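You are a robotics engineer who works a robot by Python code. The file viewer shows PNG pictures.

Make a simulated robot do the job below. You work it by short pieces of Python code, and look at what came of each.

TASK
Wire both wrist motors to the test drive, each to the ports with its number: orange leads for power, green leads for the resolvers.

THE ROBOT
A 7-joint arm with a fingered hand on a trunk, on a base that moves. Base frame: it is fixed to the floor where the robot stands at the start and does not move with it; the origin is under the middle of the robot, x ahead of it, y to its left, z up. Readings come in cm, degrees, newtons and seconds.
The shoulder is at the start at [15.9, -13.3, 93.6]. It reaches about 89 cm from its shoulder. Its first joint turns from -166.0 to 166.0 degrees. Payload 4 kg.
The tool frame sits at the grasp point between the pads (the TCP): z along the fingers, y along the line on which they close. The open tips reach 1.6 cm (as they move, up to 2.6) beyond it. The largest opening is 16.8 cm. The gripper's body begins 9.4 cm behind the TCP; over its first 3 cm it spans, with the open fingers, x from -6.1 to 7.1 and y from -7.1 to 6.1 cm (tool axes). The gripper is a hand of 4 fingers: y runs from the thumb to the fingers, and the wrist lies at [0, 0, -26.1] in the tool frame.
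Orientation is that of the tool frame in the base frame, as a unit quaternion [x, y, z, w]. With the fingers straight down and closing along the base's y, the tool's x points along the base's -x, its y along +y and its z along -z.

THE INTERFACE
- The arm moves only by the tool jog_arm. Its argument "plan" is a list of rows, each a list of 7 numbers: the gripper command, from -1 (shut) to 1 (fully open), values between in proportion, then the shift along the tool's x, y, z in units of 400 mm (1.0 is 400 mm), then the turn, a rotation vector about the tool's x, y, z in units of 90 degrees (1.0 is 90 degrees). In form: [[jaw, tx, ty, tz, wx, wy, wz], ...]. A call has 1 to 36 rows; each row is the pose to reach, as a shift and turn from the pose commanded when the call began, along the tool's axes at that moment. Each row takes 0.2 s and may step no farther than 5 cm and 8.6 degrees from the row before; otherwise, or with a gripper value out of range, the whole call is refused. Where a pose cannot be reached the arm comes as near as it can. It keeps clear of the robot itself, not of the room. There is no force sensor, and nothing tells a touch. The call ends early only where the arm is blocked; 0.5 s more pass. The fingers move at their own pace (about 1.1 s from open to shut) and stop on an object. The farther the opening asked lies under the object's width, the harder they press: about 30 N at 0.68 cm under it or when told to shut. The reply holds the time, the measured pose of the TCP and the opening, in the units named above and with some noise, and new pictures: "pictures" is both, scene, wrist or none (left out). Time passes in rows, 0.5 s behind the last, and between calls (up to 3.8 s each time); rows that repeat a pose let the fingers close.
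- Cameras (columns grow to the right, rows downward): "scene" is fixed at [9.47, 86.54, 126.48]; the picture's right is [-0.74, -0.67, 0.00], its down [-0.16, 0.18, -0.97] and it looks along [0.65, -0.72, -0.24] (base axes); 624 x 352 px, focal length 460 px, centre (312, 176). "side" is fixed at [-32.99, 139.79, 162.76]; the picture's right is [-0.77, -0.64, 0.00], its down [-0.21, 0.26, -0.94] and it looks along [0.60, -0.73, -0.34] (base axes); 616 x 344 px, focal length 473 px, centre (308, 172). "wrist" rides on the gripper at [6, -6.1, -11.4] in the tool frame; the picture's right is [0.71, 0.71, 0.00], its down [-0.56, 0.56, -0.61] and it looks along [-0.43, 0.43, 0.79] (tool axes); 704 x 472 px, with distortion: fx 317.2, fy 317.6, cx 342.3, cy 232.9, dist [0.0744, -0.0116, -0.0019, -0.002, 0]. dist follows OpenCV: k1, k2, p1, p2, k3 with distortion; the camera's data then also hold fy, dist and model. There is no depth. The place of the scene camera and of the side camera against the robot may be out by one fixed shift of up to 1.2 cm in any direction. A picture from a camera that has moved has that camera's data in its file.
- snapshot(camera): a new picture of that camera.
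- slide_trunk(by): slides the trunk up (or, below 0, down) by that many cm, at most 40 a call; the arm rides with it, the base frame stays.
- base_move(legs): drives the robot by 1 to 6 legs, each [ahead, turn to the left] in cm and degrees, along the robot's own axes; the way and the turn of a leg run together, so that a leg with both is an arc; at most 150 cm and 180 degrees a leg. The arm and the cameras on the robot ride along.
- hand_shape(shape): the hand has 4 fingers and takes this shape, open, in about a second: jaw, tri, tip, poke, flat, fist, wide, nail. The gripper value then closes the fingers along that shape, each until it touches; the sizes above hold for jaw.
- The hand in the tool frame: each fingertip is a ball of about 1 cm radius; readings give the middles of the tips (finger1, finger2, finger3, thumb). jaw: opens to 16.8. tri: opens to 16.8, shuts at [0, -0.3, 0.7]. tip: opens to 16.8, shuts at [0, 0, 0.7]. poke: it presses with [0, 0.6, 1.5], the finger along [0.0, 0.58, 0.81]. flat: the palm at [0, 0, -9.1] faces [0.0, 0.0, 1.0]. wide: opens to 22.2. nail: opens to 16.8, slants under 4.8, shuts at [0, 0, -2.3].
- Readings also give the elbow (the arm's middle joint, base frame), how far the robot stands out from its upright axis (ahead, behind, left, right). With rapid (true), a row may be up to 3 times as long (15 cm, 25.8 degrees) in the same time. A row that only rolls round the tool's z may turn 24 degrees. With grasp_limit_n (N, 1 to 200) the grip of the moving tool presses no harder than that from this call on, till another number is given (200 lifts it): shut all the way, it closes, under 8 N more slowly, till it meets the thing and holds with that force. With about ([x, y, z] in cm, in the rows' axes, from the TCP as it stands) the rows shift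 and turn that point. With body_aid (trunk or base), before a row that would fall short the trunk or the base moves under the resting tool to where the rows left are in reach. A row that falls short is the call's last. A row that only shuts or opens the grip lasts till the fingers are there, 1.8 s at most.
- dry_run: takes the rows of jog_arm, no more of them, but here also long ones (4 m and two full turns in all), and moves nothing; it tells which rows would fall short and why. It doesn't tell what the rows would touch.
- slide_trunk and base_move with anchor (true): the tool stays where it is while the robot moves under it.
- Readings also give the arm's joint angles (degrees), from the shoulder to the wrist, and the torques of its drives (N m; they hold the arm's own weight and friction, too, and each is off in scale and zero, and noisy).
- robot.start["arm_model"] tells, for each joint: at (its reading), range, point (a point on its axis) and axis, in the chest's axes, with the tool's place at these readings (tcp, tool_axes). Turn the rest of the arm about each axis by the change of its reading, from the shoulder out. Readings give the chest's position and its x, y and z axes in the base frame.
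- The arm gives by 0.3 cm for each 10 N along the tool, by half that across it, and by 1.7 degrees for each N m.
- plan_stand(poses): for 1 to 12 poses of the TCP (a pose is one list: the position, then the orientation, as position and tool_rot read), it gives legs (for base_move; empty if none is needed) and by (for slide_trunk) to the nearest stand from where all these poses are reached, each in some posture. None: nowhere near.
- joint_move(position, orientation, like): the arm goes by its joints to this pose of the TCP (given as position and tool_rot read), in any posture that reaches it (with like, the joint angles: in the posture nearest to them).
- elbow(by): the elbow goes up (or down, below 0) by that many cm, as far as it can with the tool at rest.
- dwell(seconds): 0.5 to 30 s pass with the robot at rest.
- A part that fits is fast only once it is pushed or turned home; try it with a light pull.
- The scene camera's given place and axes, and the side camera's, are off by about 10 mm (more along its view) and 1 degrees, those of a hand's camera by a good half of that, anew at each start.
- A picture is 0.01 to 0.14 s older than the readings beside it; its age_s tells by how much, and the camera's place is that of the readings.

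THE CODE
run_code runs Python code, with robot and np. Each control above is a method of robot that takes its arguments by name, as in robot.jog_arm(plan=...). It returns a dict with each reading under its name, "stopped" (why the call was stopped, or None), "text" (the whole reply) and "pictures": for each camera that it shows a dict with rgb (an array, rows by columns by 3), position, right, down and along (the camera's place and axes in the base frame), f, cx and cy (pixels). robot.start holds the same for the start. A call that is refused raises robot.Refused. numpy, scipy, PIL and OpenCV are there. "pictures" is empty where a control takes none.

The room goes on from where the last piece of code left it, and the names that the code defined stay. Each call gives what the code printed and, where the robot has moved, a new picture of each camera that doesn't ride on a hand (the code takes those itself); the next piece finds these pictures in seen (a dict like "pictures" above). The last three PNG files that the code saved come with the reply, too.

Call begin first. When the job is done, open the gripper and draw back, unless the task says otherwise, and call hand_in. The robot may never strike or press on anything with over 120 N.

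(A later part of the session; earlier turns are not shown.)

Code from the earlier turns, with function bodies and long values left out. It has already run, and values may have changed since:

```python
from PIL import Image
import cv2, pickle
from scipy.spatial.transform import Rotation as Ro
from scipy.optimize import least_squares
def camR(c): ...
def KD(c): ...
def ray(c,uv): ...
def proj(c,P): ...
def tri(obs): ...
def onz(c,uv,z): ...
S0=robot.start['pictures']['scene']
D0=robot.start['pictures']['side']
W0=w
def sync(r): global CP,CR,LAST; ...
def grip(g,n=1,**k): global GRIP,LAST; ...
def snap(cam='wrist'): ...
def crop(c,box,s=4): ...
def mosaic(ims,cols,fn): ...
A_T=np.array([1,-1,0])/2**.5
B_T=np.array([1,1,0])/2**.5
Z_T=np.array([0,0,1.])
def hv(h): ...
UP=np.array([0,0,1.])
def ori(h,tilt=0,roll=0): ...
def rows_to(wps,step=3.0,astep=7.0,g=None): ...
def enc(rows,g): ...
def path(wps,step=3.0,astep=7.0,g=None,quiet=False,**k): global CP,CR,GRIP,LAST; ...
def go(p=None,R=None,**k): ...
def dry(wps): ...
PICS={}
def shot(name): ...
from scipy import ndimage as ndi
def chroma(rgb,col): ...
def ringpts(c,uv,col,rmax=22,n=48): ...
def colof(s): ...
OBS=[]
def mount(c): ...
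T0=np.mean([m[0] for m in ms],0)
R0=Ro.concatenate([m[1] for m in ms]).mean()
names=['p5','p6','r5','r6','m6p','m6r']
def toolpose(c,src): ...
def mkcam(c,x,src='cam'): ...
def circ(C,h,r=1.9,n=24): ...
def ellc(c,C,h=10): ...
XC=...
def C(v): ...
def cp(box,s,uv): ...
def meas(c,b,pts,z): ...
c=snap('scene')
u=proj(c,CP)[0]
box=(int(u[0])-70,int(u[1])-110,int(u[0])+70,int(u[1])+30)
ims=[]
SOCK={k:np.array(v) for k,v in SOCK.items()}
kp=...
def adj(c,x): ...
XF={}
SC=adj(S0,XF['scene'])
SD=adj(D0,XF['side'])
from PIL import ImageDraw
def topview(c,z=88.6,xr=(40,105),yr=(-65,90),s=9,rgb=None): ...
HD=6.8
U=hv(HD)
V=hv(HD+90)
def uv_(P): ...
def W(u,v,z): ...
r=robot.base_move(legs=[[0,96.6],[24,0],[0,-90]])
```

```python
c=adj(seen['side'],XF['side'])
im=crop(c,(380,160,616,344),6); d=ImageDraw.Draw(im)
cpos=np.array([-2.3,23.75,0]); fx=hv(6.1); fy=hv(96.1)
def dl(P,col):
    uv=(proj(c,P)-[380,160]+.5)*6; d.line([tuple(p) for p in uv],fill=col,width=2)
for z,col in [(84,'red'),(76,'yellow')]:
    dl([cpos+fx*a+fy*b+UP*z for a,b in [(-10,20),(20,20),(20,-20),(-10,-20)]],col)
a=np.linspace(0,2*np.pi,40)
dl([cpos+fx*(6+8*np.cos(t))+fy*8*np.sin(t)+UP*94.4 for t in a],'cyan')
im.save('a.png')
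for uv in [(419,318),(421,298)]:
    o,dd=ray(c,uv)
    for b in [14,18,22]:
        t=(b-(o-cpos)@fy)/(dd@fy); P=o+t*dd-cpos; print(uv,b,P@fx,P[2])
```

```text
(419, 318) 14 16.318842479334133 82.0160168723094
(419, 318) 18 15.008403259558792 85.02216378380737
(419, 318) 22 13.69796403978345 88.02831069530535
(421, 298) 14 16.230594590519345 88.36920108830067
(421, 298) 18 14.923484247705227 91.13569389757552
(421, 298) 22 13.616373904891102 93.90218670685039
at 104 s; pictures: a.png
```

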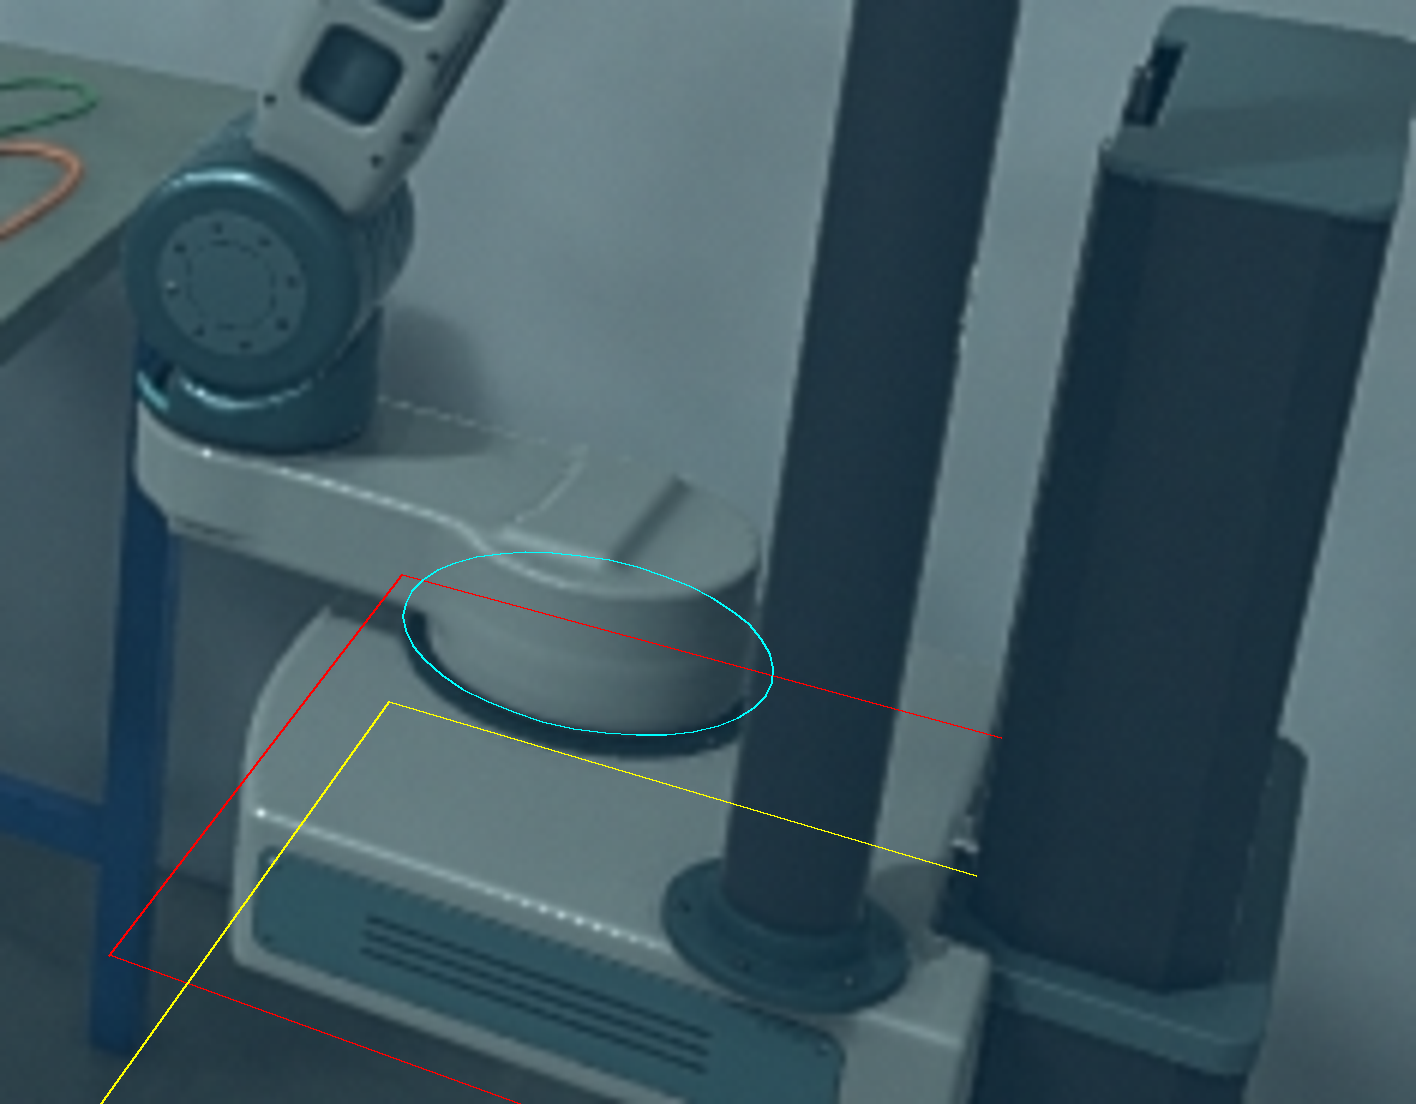

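```python
r=robot.base_move(legs=[[21.5,0]]); sync(r); print(r['text'])
r=robot.hand_shape(shape='wide'); GRIP=1.0
views={'t1':(W(70,22,108),ori(HD,20)),'t2':(W(72,34,108),ori(HD+15,20)),'t3':(W(72,44,106),ori(HD,20)),'t4':(W(70,30,114),ori(HD,45,70)),'t5':(W(70,30,114),ori(HD,45,-70)),'t6':(W(70,26,112),ori(HD,55))}
for n,(p,R) in views.items():
    t=dry([(p,R)]); print(n,t.split('\n')[0])
    if t.startswith('every'):
        go(p,R); shot(n)
mosaic([PICS[n]['rgb'] for n in views if n in PICS],2,'a.png')
```

```text
t: 106.0
position: [58.7, 30.03, 118.72]
tool_rot: [0.274, 0.962, 0.002, 0.0]
finger_gap: 0.01
shape: jaw
fingertips: [[0.89, -0.01, 0.66], [-0.03, 0.72, 0.68], [-0.92, 0.06, 0.72], [-0.03, -0.82, 0.68]]
joint angles: [3.6, -6.7, -29.5, 106.5, 0.9, 102.9, -50.1]
joint torques: [-0.02, 0.75, -1.32, -4.99, 0.03, -0.04, -0.06]
elbow: [31.68, 25.65, 134.88]
trunk travel left (down, up): [-58.8, 0.2]
robot x, y, heading: [18.77, 26.01, 6.0]
stands out: [45.8, 26.3, 26.7, 26.7]
chest position: [18.82, 26.02, 110.36]
chest axes: [[0.9945, 0.1052, -0.0003], [-0.1052, 0.9945, -0.0001], [0.0003, 0.0001, 1.0]]
t1 every row is in reach
at [ 66.69  30.19 108.06] err [-0.21  0.06  0.06] [0.14 0.08 0.18] gap 22.1 q [9.2, -16.7, -34.7, 134.6, 4.5, 60.2, -42.6]
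t2 every row is in reach
at [ 67.28  42.16 108.15] err [-0.19 -0.13  0.15] [0.14 0.06 0.26] gap 22.1 q [-3.4, -20.6, -26.4, 129.2, 4.9, 57.3, -41.6]
t3 every row is in reach
at [ 66.05  52.18 106.1 ] err [-0.23 -0.04  0.1 ] [ 0.03  0.27 -0.2 ] gap 22.1 q [-23.3, -20.1, -15.1, 124.6, 23.0, 53.7, -22.7]
t4 every row is in reach
at [ 65.78  38.1  114.06] err [-0.18  0.02  0.06] [ 0.26  0.09 -0.01] gap 22.1 q [-22.8, -8.4, -57.3, 144.4, 31.6, 47.5, 23.3]
t5 every row is in reach
at [ 65.76  38.07 114.13] err [-0.2  -0.01  0.13] [-0.11 -0.18  0.22] gap 22.1 q [-23.5, -2.2, -57.3, 144.4, 26.3, 47.4, -117.0]
t6 every row is in reach
at [ 66.18  34.15 112.25] err [-0.25  0.04  0.25] [0.14 0.12 0.14] gap 22.1 q [-69.2, 126.5, -21.3, 138.6, -47.1, 18.3, -69.2]
at 126 s; pictures: scene, side, a.png
```

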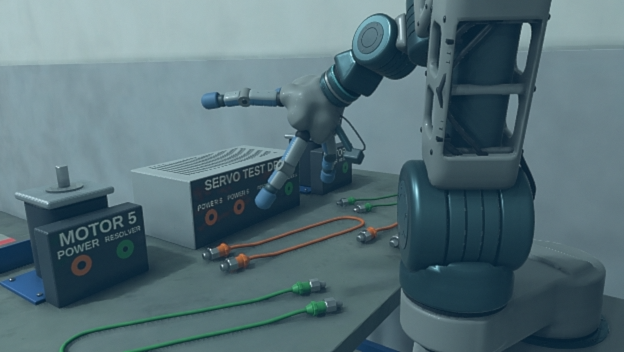

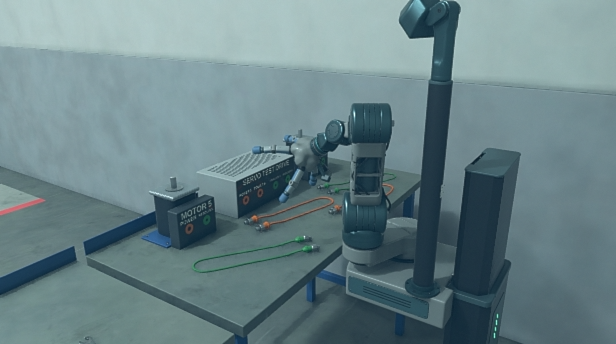

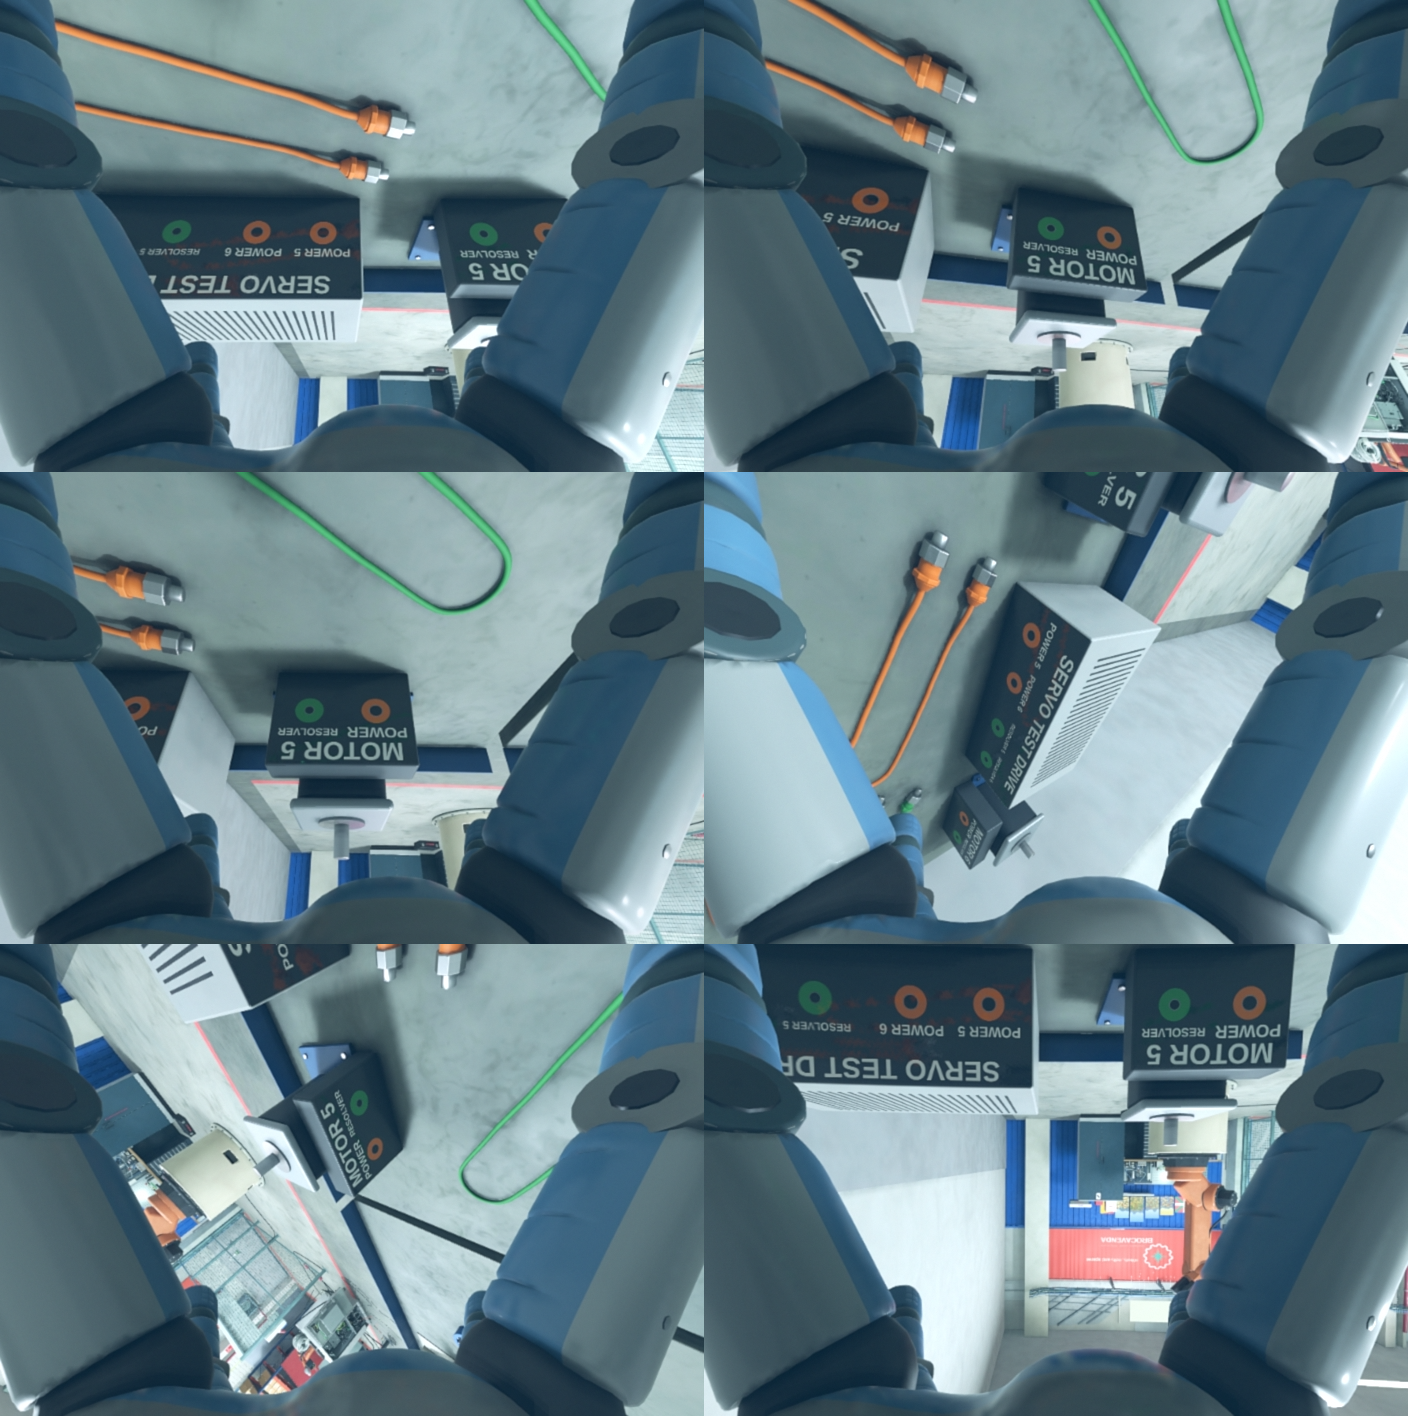

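```python
SOCK['m5p']=np.array([85.38,58.76,93.89]);SOCK['m5r']=np.array([86.33,50.85,93.95])
guess={'t1':{'r5':(176,231),'p6':(256,231),'p5':(323,232),'m5r':(483,233)},'t2':{'p5':(166,200),'m5r':(346,228),'m5p':(405,237)},'t3':{'m5r':(309,238),'m5p':(375,238)},
't4':{'p5':(327,163),'p6':(311,211),'r5':(294,255),'r6':(283,288)},'t5':{'m5r':(359,158),'m5p':(375,205)},'t6':{'r5':(110,53),'p6':(206,57),'p5':(284,60),'m5r':(470,60),'m5p':(545,58)}}
def ringpts2(c,Cw,col,uv0=None,n=48,r=2.0):
    "outer ring edge, searched along the predicted ellipse"
    ch=ndi.gaussian_filter(chroma(c['rgb'],col),0.6)
    e=proj(c,circ(Cw,HD,r,n)); m=e.mean(0); dirs=e-m
    uv=m if uv0 is None else np.array(uv0,float)
    for it in range(3):
        pts=[]
        for d in dirs:
            rr=np.arange(0.55,1.4,0.01)
            v=ndi.map_coordinates(ch,[uv[1]+rr*d[1],uv[0]+rr*d[0]],order=1)
            hi=np.median(v[5:25]); lo=np.median(v[-12:])
            if hi-lo<12: continue
            th=(hi+lo)/2; j=15
            while j<len(v)-1 and v[j]>th: j+=1
            if j>=len(v)-1 or j==15: continue
            pts.append(uv+(rr[j-1]+0.01*(v[j-1]-th)/(v[j-1]-v[j]))*d)
        pts=np.array(pts)
        if len(pts)<12: return None,None
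        el=cv2.fitEllipse((pts-uv).astype(np.float32)); uv=uv+np.array(el[0])
    return pts,uv
OBS2=[]
for v,s,_,e in OBS:
    pts,e2=ringpts2(C(v),SOCK[s],colof(s),e); OBS2.append((v,s,pts,e2))
for v,d in guess.items():
    for s,uv in d.items():
        pts,e=ringpts2(C(v),SOCK[s],colof(s),uv); print(v,s,len(pts),e,e-proj(C(v),SOCK[s])[0]); OBS2.append((v,s,pts,e))
SV={'p5':19.3,'p6':10.8,'r5':0.8,'r6':-7.7}
names=['p5','p6','r5','r6','m6p','m6r','m5p','m5r']
bias={(v,s):ellc(C(v),SOCK[s],HD)-proj(C(v),SOCK[s])[0] for v,s,_,e in OBS2}
vs=sorted({o[0] for o in OBS2})
def f(x):
    res=[]; S=x[10:34].reshape(-1,3); dv=x[34:].reshape(-1,6)
    cams={v:adj(mkcam(PICS[v],x),dv[i]) for i,v in enumerate(vs)}
    for v,s,_,e in OBS2:
        P=S[names.index(s)]
        if v[0]=='s': P=Ro.from_rotvec([0,0,np.radians(x[9])]).apply(P-[90,15,0])+[90,15,0]+x[6:9]
        res+=list((proj(cams[v],P)[0]+bias[v,s]-e)/0.12)
    return np.r_[res,x[:3]/0.5,x[3:6]/0.6,x[6:10]/[.5,.5,.15,.3],(dv/[.06,.06,.06,.07,.07,.07]).ravel()]
so=least_squares(f,np.r_[XC,np.zeros(4),np.concatenate([SOCK[s] for s in names]),np.zeros(6*len(vs))])
n=2*len(OBS2); print('rms',np.sqrt(np.mean(so.fun[:n]**2)),np.sqrt(np.mean(so.fun[n+10:]**2)),so.x[:10])
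cov=np.linalg.inv(so.jac.T@so.jac); print(np.sqrt(np.diag(cov))[:13])
for s,P in zip(names,so.x[10:34].reshape(-1,3)): print(s,P,uv_(P))
print(T0,T0+so.x[:3])
```

```text
t1 r5 48 [176.26 231.23] [-1.12 -0.26]
t1 p6 48 [256.35 231.81] [-1.24 -0.4 ]
t1 p5 48 [322.71 232.46] [-1.27 -0.27]
t1 m5r 48 [483.14 233.66] [-1.31 -0.35]
t2 p5 48 [165.99 199.93] [-2.18  0.93]
t2 m5r 48 [346.34 228.06] [-2.49  0.52]
t2 m5p 48 [404.8  237.14] [-1.94  0.99]
t3 m5r 48 [308.94 237.95] [-1.97  0.78]
t3 m5p 48 [375.32 238.47] [-1.49  1.3 ]
t4 p5 48 [327.16 162.98] [ 0.56 -1.62]
t4 p6 48 [309.81 210.39] [ 0.33 -1.43]
t4 r5 48 [293.56 255.31] [ 0.56 -1.27]
t4 r6 48 [281.91 286.95] [ 0.5  -0.84]
t5 m5r 48 [358.67 158.47] [-1.38 -1.74]
t5 m5p 48 [374.59 204.43] [-1.13 -1.08]
t6 r5 48 [110.63  53.19] [-2.61 -0.21]
t6 p6 48 [206.08  57.38] [-2.7  -0.47]
t6 p5 48 [284.42  59.8 ] [-2.4  -0.69]
t6 m5r 48 [470.09  60.19] [-1.98 -1.43]
t6 m5p 48 [545.04  58.41] [-0.92 -1.18]
rms 0.44300937663183637 0.5191086499251477 [ 0.75 -0.3  -0.09  0.02 -0.41 -0.41  0.04  0.05  0.01 -0.03]
[0.07 0.06 0.12 0.08 0.09 0.1  0.08 0.09 0.06 0.09 0.11 0.06 0.11]
p5 [88.95 30.37 93.84] [91.92 19.62 93.84]
p6 [89.94 21.89 93.84] [91.9  11.08 93.84]
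r5 [91.11 11.94 93.85] [91.89  1.06 93.85]
r6 [92.09  3.46 93.86] [91.85 -7.46 93.86]
m6p [ 94.38 -16.86  93.89] [ 91.72 -27.91  93.89]
m6r [ 95.25 -24.75  93.93] [ 91.65 -35.85  93.93]
m5p [85.6  58.73 93.85] [91.95 48.18 93.85]
m5r [86.52 50.76 93.86] [91.92 40.16 93.86]
[  6.15  -6.01 -11.47] [  6.9   -6.31 -11.55]
at 126 s; pictures: none, as the robot has not moved
```

```python
XC=so.x[:6].copy()
for s,P in zip(names,so.x[10:34].reshape(-1,3)): SOCK[s]=P.copy()
ms=np.array([mount(PICS[v])[0] for v in PICS]); print(ms.mean(0),ms.std(0))
def toolcam():
    M=(R0*Ro.from_rotvec(np.radians(XC[3:6]))).as_matrix(); d={k:W0[k] for k in['f','fy','cx','cy','dist']}
    d.update(position=T0+XC[:3],right=M[:,0],down=M[:,1],along=M[:,2]); return d
go(W(72,28,112),ori(HD,20))
r=robot.hand_shape(shape='jaw'); grip(-0.5)
r=robot.joint_move(position=list(W(74,24,108)),orientation=list(ori(HD,10).as_quat()),like=[40,-55,-10,105,0,70,-60]); sync(r); print(r['text'])
c=shot('f1')
def balls(im,c,box,s,cam=None):
    d=ImageDraw.Draw(im); tc=toolcam()
    for t in c['tips']:
        dd=t-tc['position']; n=dd/np.linalg.norm(dd); e1=np.cross(n,[0,0,1]);e1/=np.linalg.norm(e1);e2=np.cross(n,e1)
        a=np.linspace(0,2*np.pi,40); uv=(proj(tc,t+np.outer(np.cos(a),e1)+np.outer(np.sin(a),e2))-box[:2]+.5)*s
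        d.line([tuple(p) for p in uv],fill='yellow')
box=np.array((220,120,480,340)); im=crop(c,tuple(box),5); balls(im,c,box,5); im.save('a.png'); print(c['tips'])
```

```text
[  6.13  -6.04 -11.47] [0.08 0.1  0.07]
at [ 68.01  36.28 112.19] err [-0.17 -0.05  0.19] [-0.16  0.2   0.02] gap 22.1 q [-62.4, 86.4, -6.7, 104.3, -18.0, 63.1, -52.4]
t: 134.5
position: [70.61, 32.61, 108.01]
tool_rot: [0.326, 0.941, 0.038, 0.079]
finger_gap: 4.1
shape: jaw
fingertips: [[3.09, 0.02, 0.66], [-0.02, 3.05, 0.7], [-2.89, -0.03, 0.7], [-0.06, -3.05, 0.68]]
joint angles: [16.6, -31.2, -12.8, 116.1, 6.1, 66.9, -37.1]
joint torques: [0.36, 1.02, -4.06, -5.8, 0.03, -0.4, -0.06]
elbow: [39.25, 22.64, 136.67]
trunk travel left (down, up): [-58.8, 0.2]
robot x, y, heading: [18.74, 26.01, 6.0]
stands out: [57.7, 26.3, 26.7, 26.7]
chest position: [18.83, 26.01, 110.37]
chest axes: [[0.9945, 0.1052, 0.0], [-0.1052, 0.9945, 0.0001], [0.0, -0.0001, 1.0]]
[[ 3.09  0.02  0.66]
 [-0.02  3.05  0.7 ]
 [-2.89 -0.03  0.7 ]
 [-0.06 -3.05  0.68]]
at 135 s; pictures: scene, side, a.png
```

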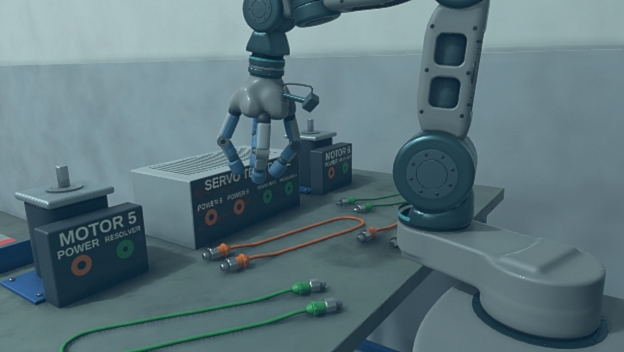

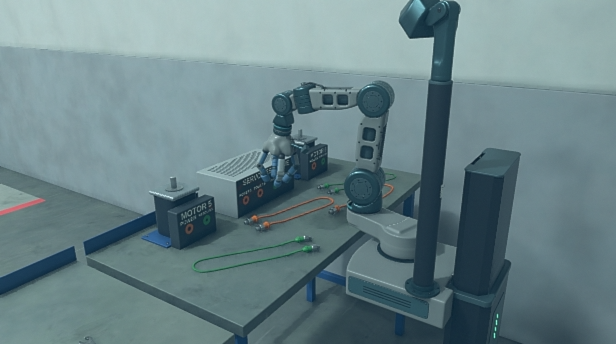

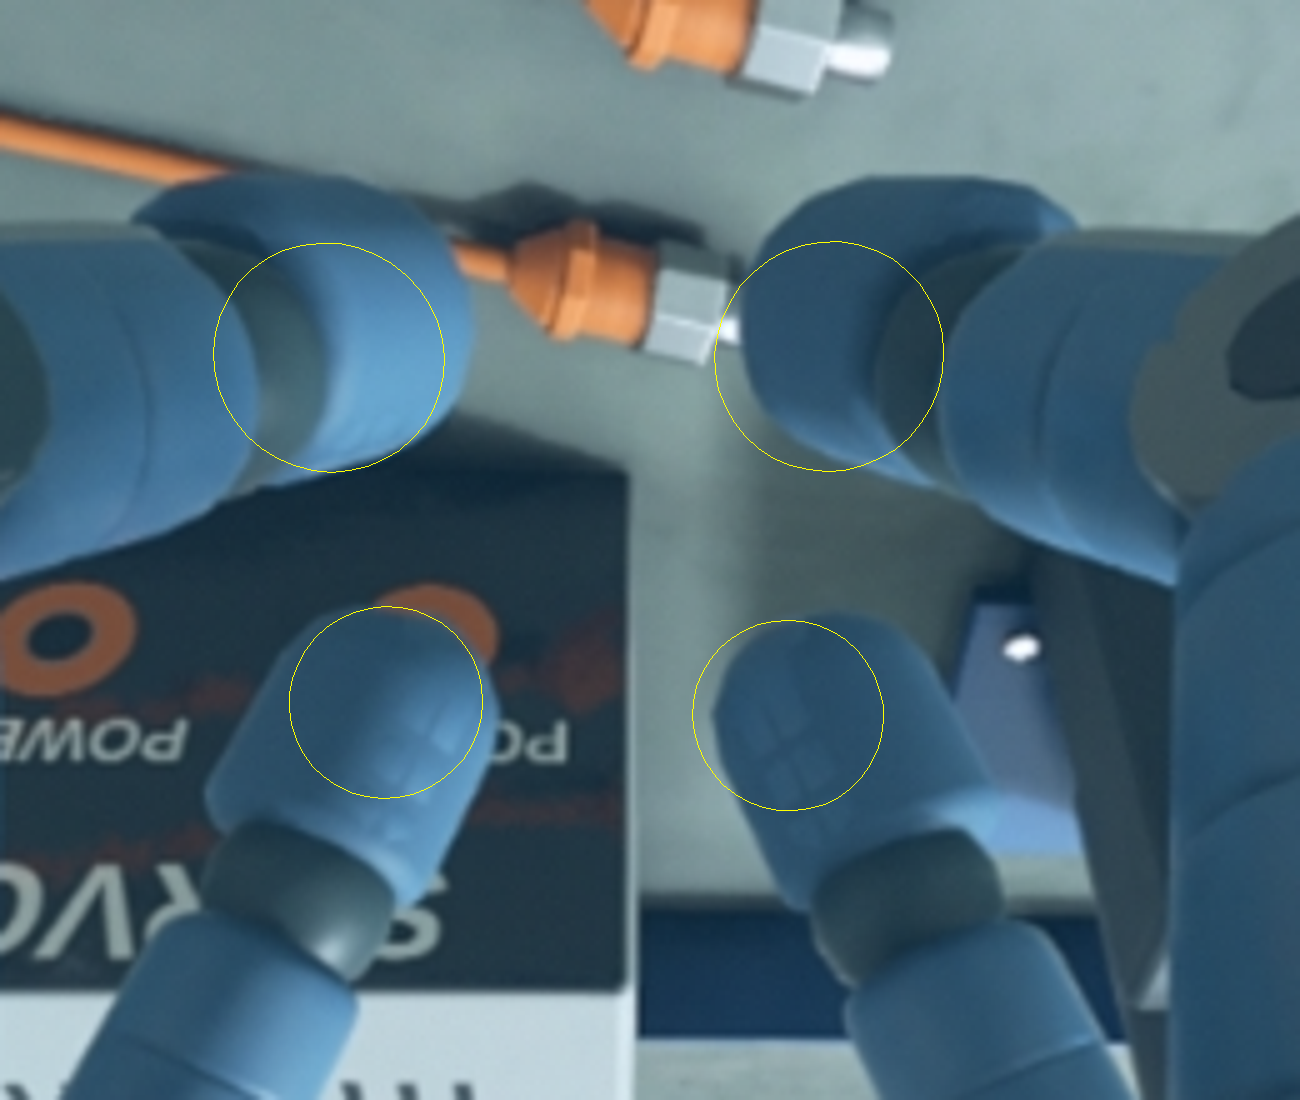

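```python
TC=T0+XC[:3]-0.21*B_T; RC=R0*Ro.from_rotvec(np.radians(XC[3:6]))
def toolcam():
    M=RC.as_matrix(); d={k:W0[k] for k in['f','fy','cx','cy','dist']}
    d.update(position=TC,right=M[:,0],down=M[:,1],along=M[:,2]); return d
def tp(c):
    "tool pose in the world as the camera has it"
    cc=C(c); R=Ro.from_matrix(camR(cc))*RC.inv(); return cc['position']-R.apply(TC),R
print('drive bottom corners',tri([(C('s2'),(189,193)),(C('s3'),(187,186.5)),(C('s4'),(268,230)),(C('s6'),(156,30))]),tri([(C('s2'),(438,203)),(C('s4'),(478,187)),(C('s5'),(499,77)),(C('s3'),(398,249)),(C('t1'),(359,198))]))
print('nose',tri([(C('t1'),(412,129)),(C('t2'),(270,96)),(C('t3'),(183,121)),(C('t4'),(236,64))]))
print('tail',tri([(C('t1'),(358,116)),(C('t2'),(203,62)),(C('t3'),(104,105)),(C('t4'),(220,119))]))
print('nose2',tri([(C('t1'),(387,177)),(C('t2'),(248,147)),(C('t3'),(192,174)),(C('t4'),(287,88))]))
print('tail2',tri([(C('t1'),(339,166)),(C('t2'),(189,125)),(C('t3'),(131,163)),(C('t4'),(271,134))]))
grip(-0.3)
go([75,31,104],ori(83,10))
c=shot('g1'); crop(c,(0,0,704,472),2).save('a.png'); print(tp(c)[0]-CP)
```

```text
drive bottom corners (array([92.49, -0.96, 88.14]), [0.29, 0.19, 0.25, 0.23]) (array([88.37, 35.1 , 88.35]), [0.16, 0.17, 0.25, 0.02, 0.2])
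nose (array([75.36, 38.44, 89.01]), [0.05, 0.09, 0.11, 0.07])
tail (array([74.37, 32.69, 89.38]), [0.13, 0.08, 0.18, 0.32])
nose2 (array([82.19, 37.48, 89.37]), [0.11, 0.13, 0.05, 0.13])
tail2 (array([81.81, 31.57, 89.08]), [0.2, 0.08, 0.18, 0.28])
at [ 75.01  30.98 103.84] err [ 0.01 -0.02 -0.16] [-0.12  0.22  0.09] gap 5.74 q [30.6, -30.6, 8.9, 101.0, -24.8, 66.0, -99.0]
[-0.14  0.12 -0.04]
at 139 s; pictures: scene, side, a.png
```

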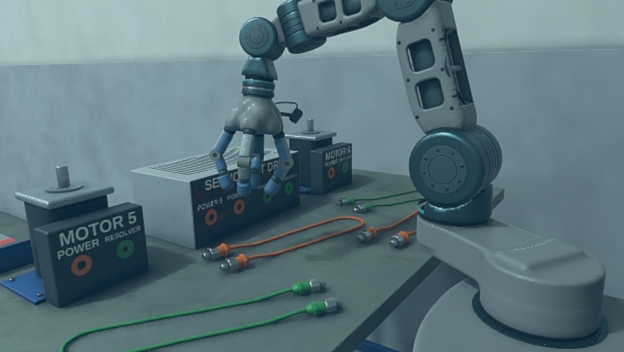

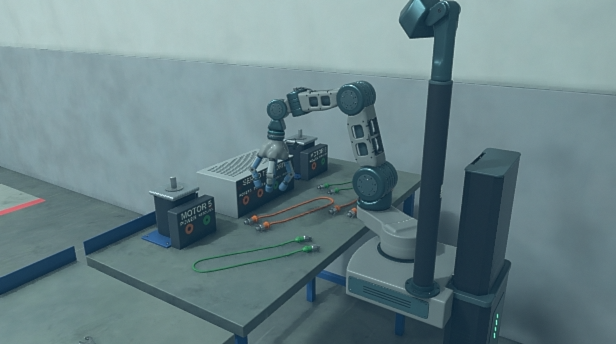

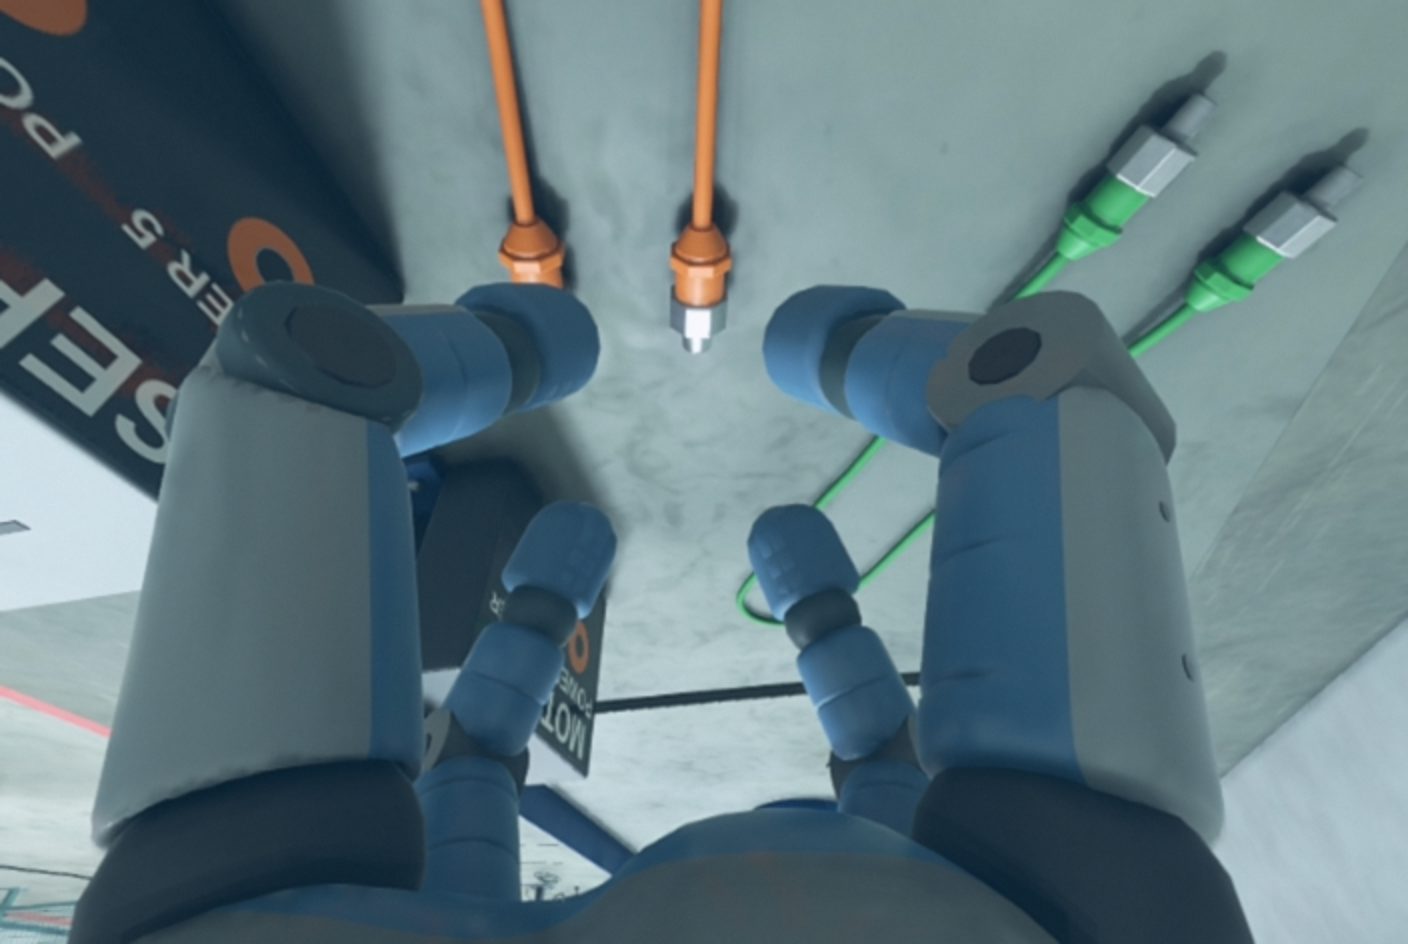

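```python
DIM={'o':dict(r0=.52,r1=1.05,s1=1.04,s2=1.58,s3=3.06,s4=4.6,s5=5.8,ac=1.3,an=1.3,rb=1.05,rn=.65),
     'g':dict(r0=.45,r1=.83,s1=1.04,s2=1.58,s3=3.06,s4=4.6,s5=5.8,ac=1.05,an=1.03,rb=.83,rn=.44)}
def plugR(h,p,ro):
    "columns: axis, left, up; p>0 nose up"
    return (Ro.from_euler('z',h,degrees=True)*Ro.from_euler('y',-p,degrees=True)*Ro.from_euler('x',ro,degrees=True)).as_matrix()
def inside(Q,D,eps=0.015):
    s,y,z=Q[...,0],np.abs(Q[...,1]),np.abs(Q[...,2]); r=np.hypot(y,z); o=np.maximum(np.maximum(y,z),(y+z)/2**.5)
    return ((s>eps)&(s<D['s1']+.1)&(r<D['r0']+(D['r1']-D['r0'])*s/D['s1']-eps))|((s>D['s1']+eps)&(s<D['s2']-eps)&(o<D['ac']-eps))|((s>D['s1']+eps)&(s<D['s4']-eps)&(r<D['rb']-eps))|((s>D['s3']+eps)&(s<D['s4']-eps)&(o<D['an']-eps))|((s>D['s3']+eps)&(s<D['s5']-eps)&(r<D['rn']-eps))
def edges(D,cl):
    "sample points, tangents, weights in plug frame; cl camera in plug frame"
    P=[];T=[];Wt=[]
    def seg(a,b,n,w=1):
        a=np.array(a);b=np.array(b)
        for t in (np.arange(n)+.5)/n: P.append(a+(b-a)*(0.08+0.84*t));T.append(b-a);Wt.append(w)
    ang=np.radians(22.5+45*np.arange(9))
    for sa,sb,a,n in [(D['s1'],D['s2'],D['ac'],3),(D['s3'],D['s4'],D['an'],8)]:
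        R=a/np.cos(np.radians(22.5)); y=R*np.cos(ang);z=R*np.sin(ang)
        for k in range(8):
            seg([sa,y[k],z[k]],[sb,y[k],z[k]],n)
            for s in (sa,sb): seg([s,y[k],z[k]],[s,y[k+1],z[k+1]],5)
    phi=np.arctan2(cl[2],cl[1]); rho=np.hypot(cl[1],cl[2])
    for sa,sb,ra,rb,n in [(0,D['s1'],D['r0'],D['r1'],5),(D['s2'],D['s3'],D['rb'],D['rb'],8),(D['s4'],D['s5']-.15,D['rn'],D['rn'],8)]:
        rc=ra+(rb-ra)*(cl[0]-sa)/(sb-sa); da=np.arccos(np.clip(rc/rho,-1,1))
        for a in (phi+da,phi-da): seg([sa,ra*np.cos(a),ra*np.sin(a)],[sb,rb*np.cos(a),rb*np.sin(a)],n)
    for s,r,n,w in [(D['s3']-.01,D['rb'],28,1),(D['s5']-.05,D['rn']-.04,20,1),(0,D['r0'],14,.4)]:
        for a in np.arange(n)*2*np.pi/n: P.append([s,r*np.cos(a),r*np.sin(a)]);T.append([0,-np.sin(a),np.cos(a)]);Wt.append(w)
    T=np.array(T,float); return np.array(P,float),T/np.linalg.norm(T,axis=1)[:,None],np.array(Wt,float)
def visible(P,cl,D):
    d=cl-P; d/=np.linalg.norm(d,axis=1)[:,None]
    t=np.arange(0.04,5,0.04); return ~inside(P[:,None,:]+d[:,None,:]*t[None,:,None],D).any(1)
def fingermask(rgb):
    f=ndi.gaussian_filter(rgb.astype(float),(1,1,0)); m=(f[...,2]-f[...,0])/(f[...,2]+8)>0.36
    m&=f[...,2]>f[...,1]*1.12
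    return ndi.binary_dilation(ndi.binary_opening(m,iterations=2),iterations=3)
S_REF=2.3
def model(cam,x,D):
    M=plugR(*x[3:6]); o=x[:3]-M[:,0]*S_REF; cl=(cam['position']-o)@M
    P,T,w=edges(D,cl); return P,T,w,M,o,cl
def fitplug(cams,x0,col,sig=(1,1,1,10,10,10),dims=(),ranges=(5,3,2,1.5,1.5),prior=None,verbose=True,D=None):
    D=dict(DIM[col] if D is None else D); x=np.r_[x0,[D[k] for k in dims]].astype(float); xp=x.copy(); sg=np.r_[sig,[.15]*len(dims)]
    ims=[ndi.gaussian_filter(c['rgb'].astype(float),(.6,.6,0)) for c in cams]; fm=[fingermask(c['rgb']) if c['rgb'].shape[1]==704 else np.zeros(c['rgb'].shape[:2],bool) for c in cams]
    def Dof(x): d=dict(D); d.update(zip(dims,x[6:])); return d
    for rg in ranges:
        data=[]
        for c,im,m in zip(cams,ims,fm):
            P,T,w,M,o,cl=model(c,x,Dof(x)); vis=visible(P,cl,Dof(x))
            uv=proj(c,o+P@M.T); t=proj(c,o+(P+.02*T)@M.T)-uv; t/=np.linalg.norm(t,axis=1)[:,None]+1e-9; n=np.c_[-t[:,1],t[:,0]]
            ii=np.clip(uv.round().astype(int),0,[m.shape[1]-1,m.shape[0]-1]); vis&=~m[ii[:,1],ii[:,0]]
            k=np.arange(-rg-.5,rg+.51,.25); Q=uv[:,None,:]+k[None,:,None]*n[:,None,:]
            v=np.stack([ndi.map_coordinates(im[...,j],[Q[...,1],Q[...,0]],order=3,mode='nearest') for j in range(3)],-1)
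            g=np.linalg.norm(v[:,4:]-v[:,:-4],axis=2); kk=k[2:-2]
            j=(g*np.exp(-.5*(kk/rg*1.2)**2)).argmax(1)
            ar=np.arange(len(j))
            for _ in range(4):
                jl=np.clip(j-1,0,len(kk)-1);jr=np.clip(j+1,0,len(kk)-1); j=np.where(g[ar,jr]>g[ar,j],jr,np.where(g[ar,jl]>g[ar,j],jl,j))
            gm=g[ar,j]; vis&=(j>0)&(j<len(kk)-1)&(gm>4)
            data.append((vis,(uv+kk[j][:,None]*n)[vis],n[vis],(w*np.sqrt(np.clip(gm/18,0,1)))[vis]))
        def f(x):
            res=[]
            for c,(vis,q,n,w) in zip(cams,data):
                P,T,_,M,o,cl=model(c,x,Dof(x)); res.append(((proj(c,o+P[vis]@M.T)-q)*n).sum(1)*w)
            res=np.concatenate(res); s=max(.4,rg/4); res=np.sign(res)*s*np.sqrt(np.log1p((res/s)**2))/0.8
            return np.r_[res,(x-xp)/sg,[] if prior is None else prior(x)]
        so=least_squares(f,x,diff_step=None,x_scale=np.r_[.1,.1,.1,1,1,1,[.05]*len(dims)],max_nfev=15); x=so.x
    nn=sum(d[0].sum() for d in data); sd=np.sqrt(np.diag(np.linalg.inv(so.jac.T@so.jac)))
    if verbose: print('fit',x,'sd',sd[:6],'n',nn,'rms %.2f'%(np.sqrt(np.mean(so.fun[:nn]**2))*.8))
    return x[:6],Dof(x)
def overlay(cam,x,col,s=7,half=60,D=None,extra=None):
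    D=DIM[col] if D is None else D
    P,T,w,M,o,cl=model(cam,np.array(x,float),D); vis=visible(P,cl,D); m=proj(cam,o+M[:,0]*3)[0].round().astype(int)
    box=(m[0]-half,m[1]-half,m[0]+half,m[1]+half); im=crop(cam,box,s); d=ImageDraw.Draw(im)
    a=(proj(cam,o+(P-.04*T)[vis]@M.T)-box[:2]+.5)*s; b=(proj(cam,o+(P+.04*T)[vis]@M.T)-box[:2]+.5)*s
    for p,q in zip(a,b): d.line([tuple(p),tuple(q)],fill=(255,0,255))
    for L in (extra or []): d.line([tuple(p) for p in (proj(cam,L)-box[:2]+.5)*s],fill=(255,255,0))
    return im
dk=('r0','r1','s1','s2','s3','s4','s5','ac','an','rb','rn')
ims=[];res={}
for v,col,x0 in [('c3','o',[64.2,7.3,89.3,90,0,0]),('c4','o',[64.2,7.3,89.3,90,0,0]),('c5','g',[75.9,-8.2,89.1,77,0,0])]:
    cc=C(v); x0=np.array(x0,float); x0[:3]=onz(cc,{'c3':(355,160),'c4':(378,84),'c5':(318,197)}[v],x0[2])
    x,Dd=fitplug([cc],x0,col,sig=(1,1,.01,10,.5,1),dims=dk,ranges=(4,3,2,1.5,1.5)); print({k:round(v,3) for k,v in Dd.items()}); res[v]=Dd
    ims.append(overlay(cc,x,col,D=Dd,s=5,half=70))
mosaic(ims,2,'a.png')
```

```text
fit [64.07  7.67 89.3  88.8  -0.1  -0.07  0.57  1.17  1.07  1.6   3.03  4.56  5.91  1.25  1.25  1.05  0.7 ] sd [0.01 0.03 0.01 0.28 0.43 0.55] n 179 rms 0.27
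{'r0': np.float64(0.575), 'r1': np.float64(1.174), 's1': np.float64(1.066), 's2': np.float64(1.596), 's3': np.float64(3.03), 's4': np.float64(4.559), 's5': np.float64(5.906), 'ac': np.float64(1.249), 'an': np.float64(1.245), 'rb': np.float64(1.049), 'rn': np.float64(0.702)}
fit [63.98  7.71 89.3  88.99 -0.11  0.7   0.56  1.14  1.05  1.58  3.04  4.54  5.88  1.24  1.24  1.05  0.69] sd [0.01 0.02 0.01 0.19 0.43 0.47] n 183 rms 0.31
{'r0': np.float64(0.558), 'r1': np.float64(1.14), 's1': np.float64(1.051), 's2': np.float64(1.581), 's3': np.float64(3.035), 's4': np.float64(4.541), 's5': np.float64(5.88), 'ac': np.float64(1.236), 'an': np.float64(1.244), 'rb': np.float64(1.047), 'rn': np.float64(0.693)}
fit [75.85 -7.89 89.1  75.22 -0.1   0.36  0.48  0.91  1.04  1.58  3.02  4.54  5.91  1.03  1.05  0.8   0.46] sd [0.02 0.04 0.01 0.48 0.46 0.73] n 181 rms 0.30
{'r0': np.float64(0.476), 'r1': np.float64(0.914), 's1': np.float64(1.044), 's2': np.float64(1.579), 's3': np.float64(3.022), 's4': np.float64(4.544), 's5': np.float64(5.913), 'ac': np.float64(1.03), 'an': np.float64(1.046), 'rb': np.float64(0.801), 'rn': np.float64(0.459)}
at 139 s; pictures: a.png
```

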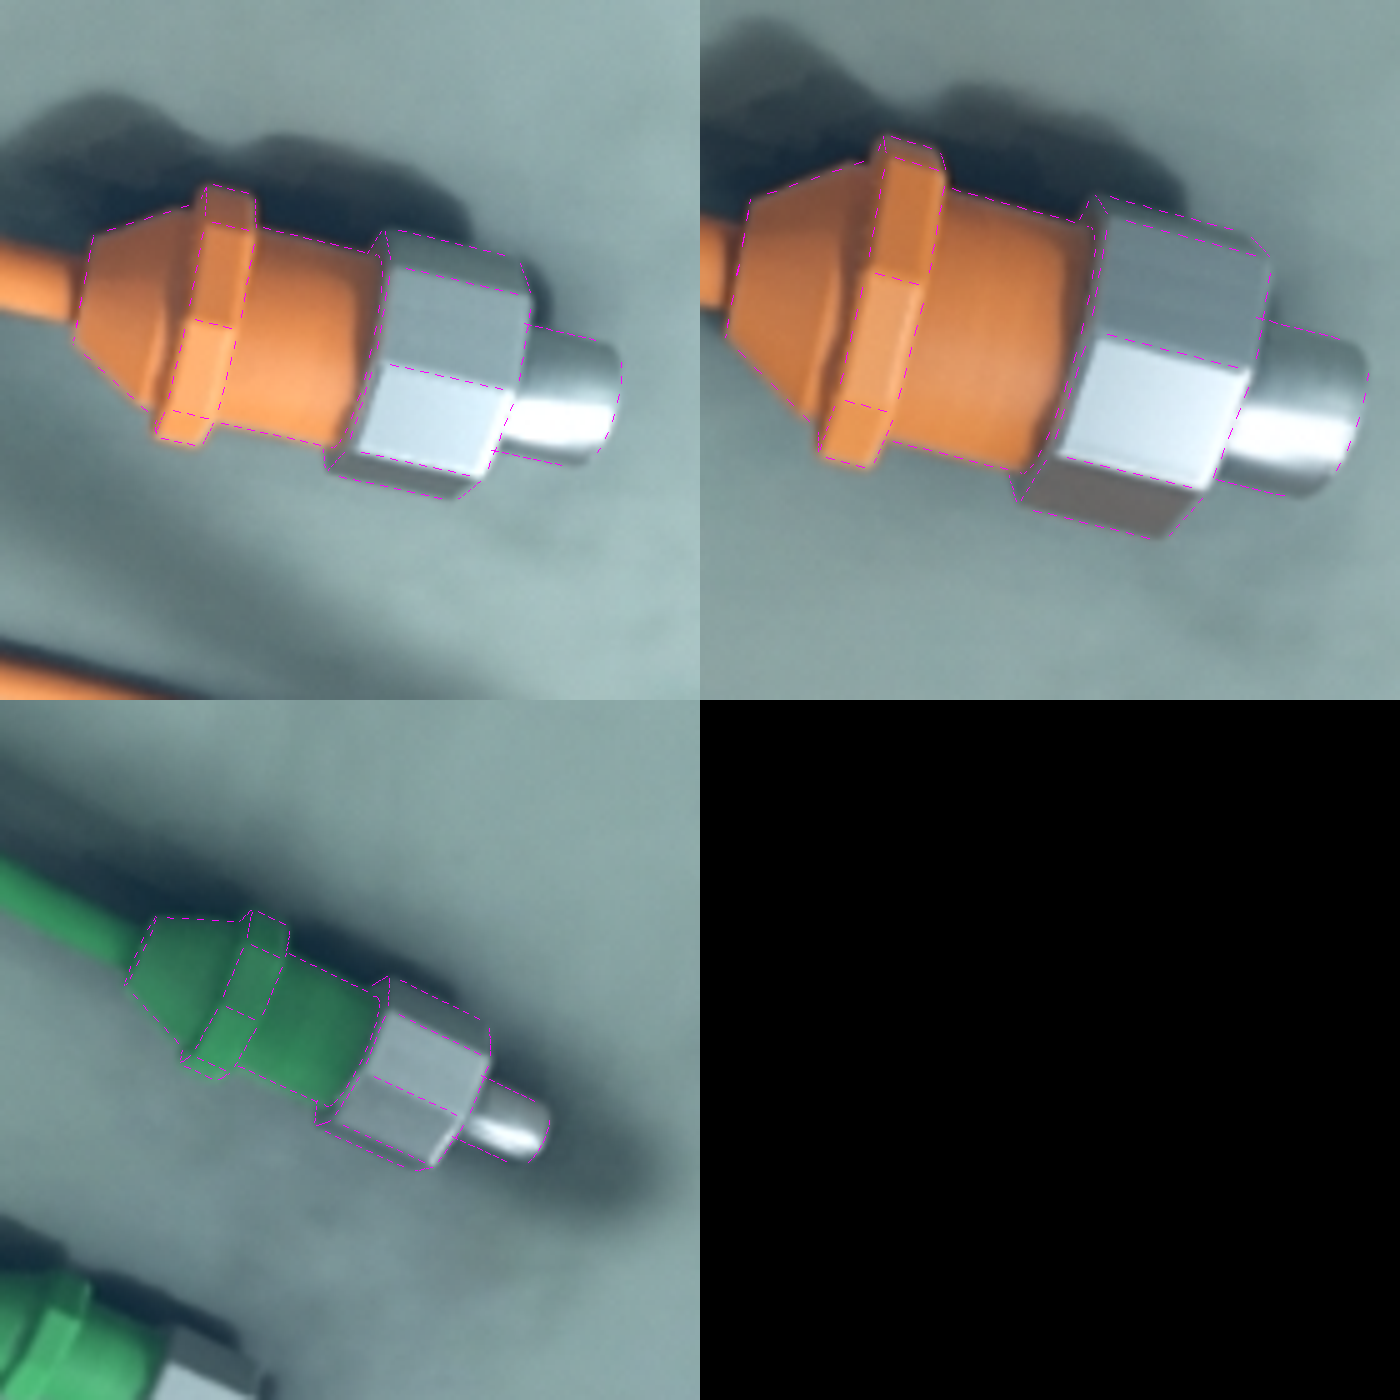

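```python
DIM={'o':dict(r0=.565,r1=1.15,s1=1.05,s2=1.58,s3=3.03,s4=4.55,s5=5.9,ac=1.245,an=1.245,rb=1.05,rn=.695),
     'g':dict(r0=.475,r1=.91,s1=1.05,s2=1.58,s3=3.03,s4=4.55,s5=5.9,ac=1.04,an=1.04,rb=.8,rn=.455)}
x0=[74.75,35,89.25,81,0,0]
xa,_=fitplug([C(v) for v in ['t1','t2','t3','t4','g1']],x0,'o',sig=(1,1,1,10,1,1))
xb,_=fitplug([C(v) for v in ['t1','t2','t3','t4']],[81.95,33.9,89.25,86,0,0],'o',sig=(1,1,1,10,1,1))
def front_mid(w): return -A_T*w+Z_T*0.68   # between the two far fingertips, each w to the side
def grasp_pose(x,s,w,hgt,tilt=10):
    R=ori(x[3],tilt); P=x[:3]+hv(x[3])*(s-S_REF)+UP*hgt
    return P-R.apply(front_mid(w)),R
grip(-0.35); print(LAST['fingertips'])
p,R=grasp_pose(xa,2.2,2.05,3.5); go(p,R); c=shot('g2'); print(tp(c)[0]-CP)
x,_=fitplug([C(c)],xa,'o',sig=(1,1,1,10,1,1))
mosaic([crop(c,(0,0,704,472),1.5),overlay(C(c),x,'o',s=6)],2,'a.png')
```

```text
fit [74.73 35.01 89.15 81.69 -0.69  1.8 ] sd [0.01 0.01 0.01 0.27 0.34 0.46] n 871 rms 0.38
fit [81.83 33.99 89.08 80.33 -0.16  0.16] sd [0.02 0.01 0.02 0.46 0.45 0.57] n 682 rms 0.35
[[3.55, 0.09, 0.61], [0.01, 3.51, 0.59], [-3.42, -0.05, 0.63], [0.04, -3.71, 0.74]]
at [74.33 32.83 92.99] err [-0.08  0.04  0.02] [ 0.04  0.27 -0.05] gap 5.47 q [30.3, -35.4, 16.6, 114.1, -13.6, 45.3, -105.6]
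[-0.2   0.17 -0.06]
fit [74.7  35.   89.15 81.52 -0.45  1.05] sd [0.01 0.06 0.05 0.27 0.45 0.62] n 179 rms 0.27
at 141 s; pictures: scene, side
```

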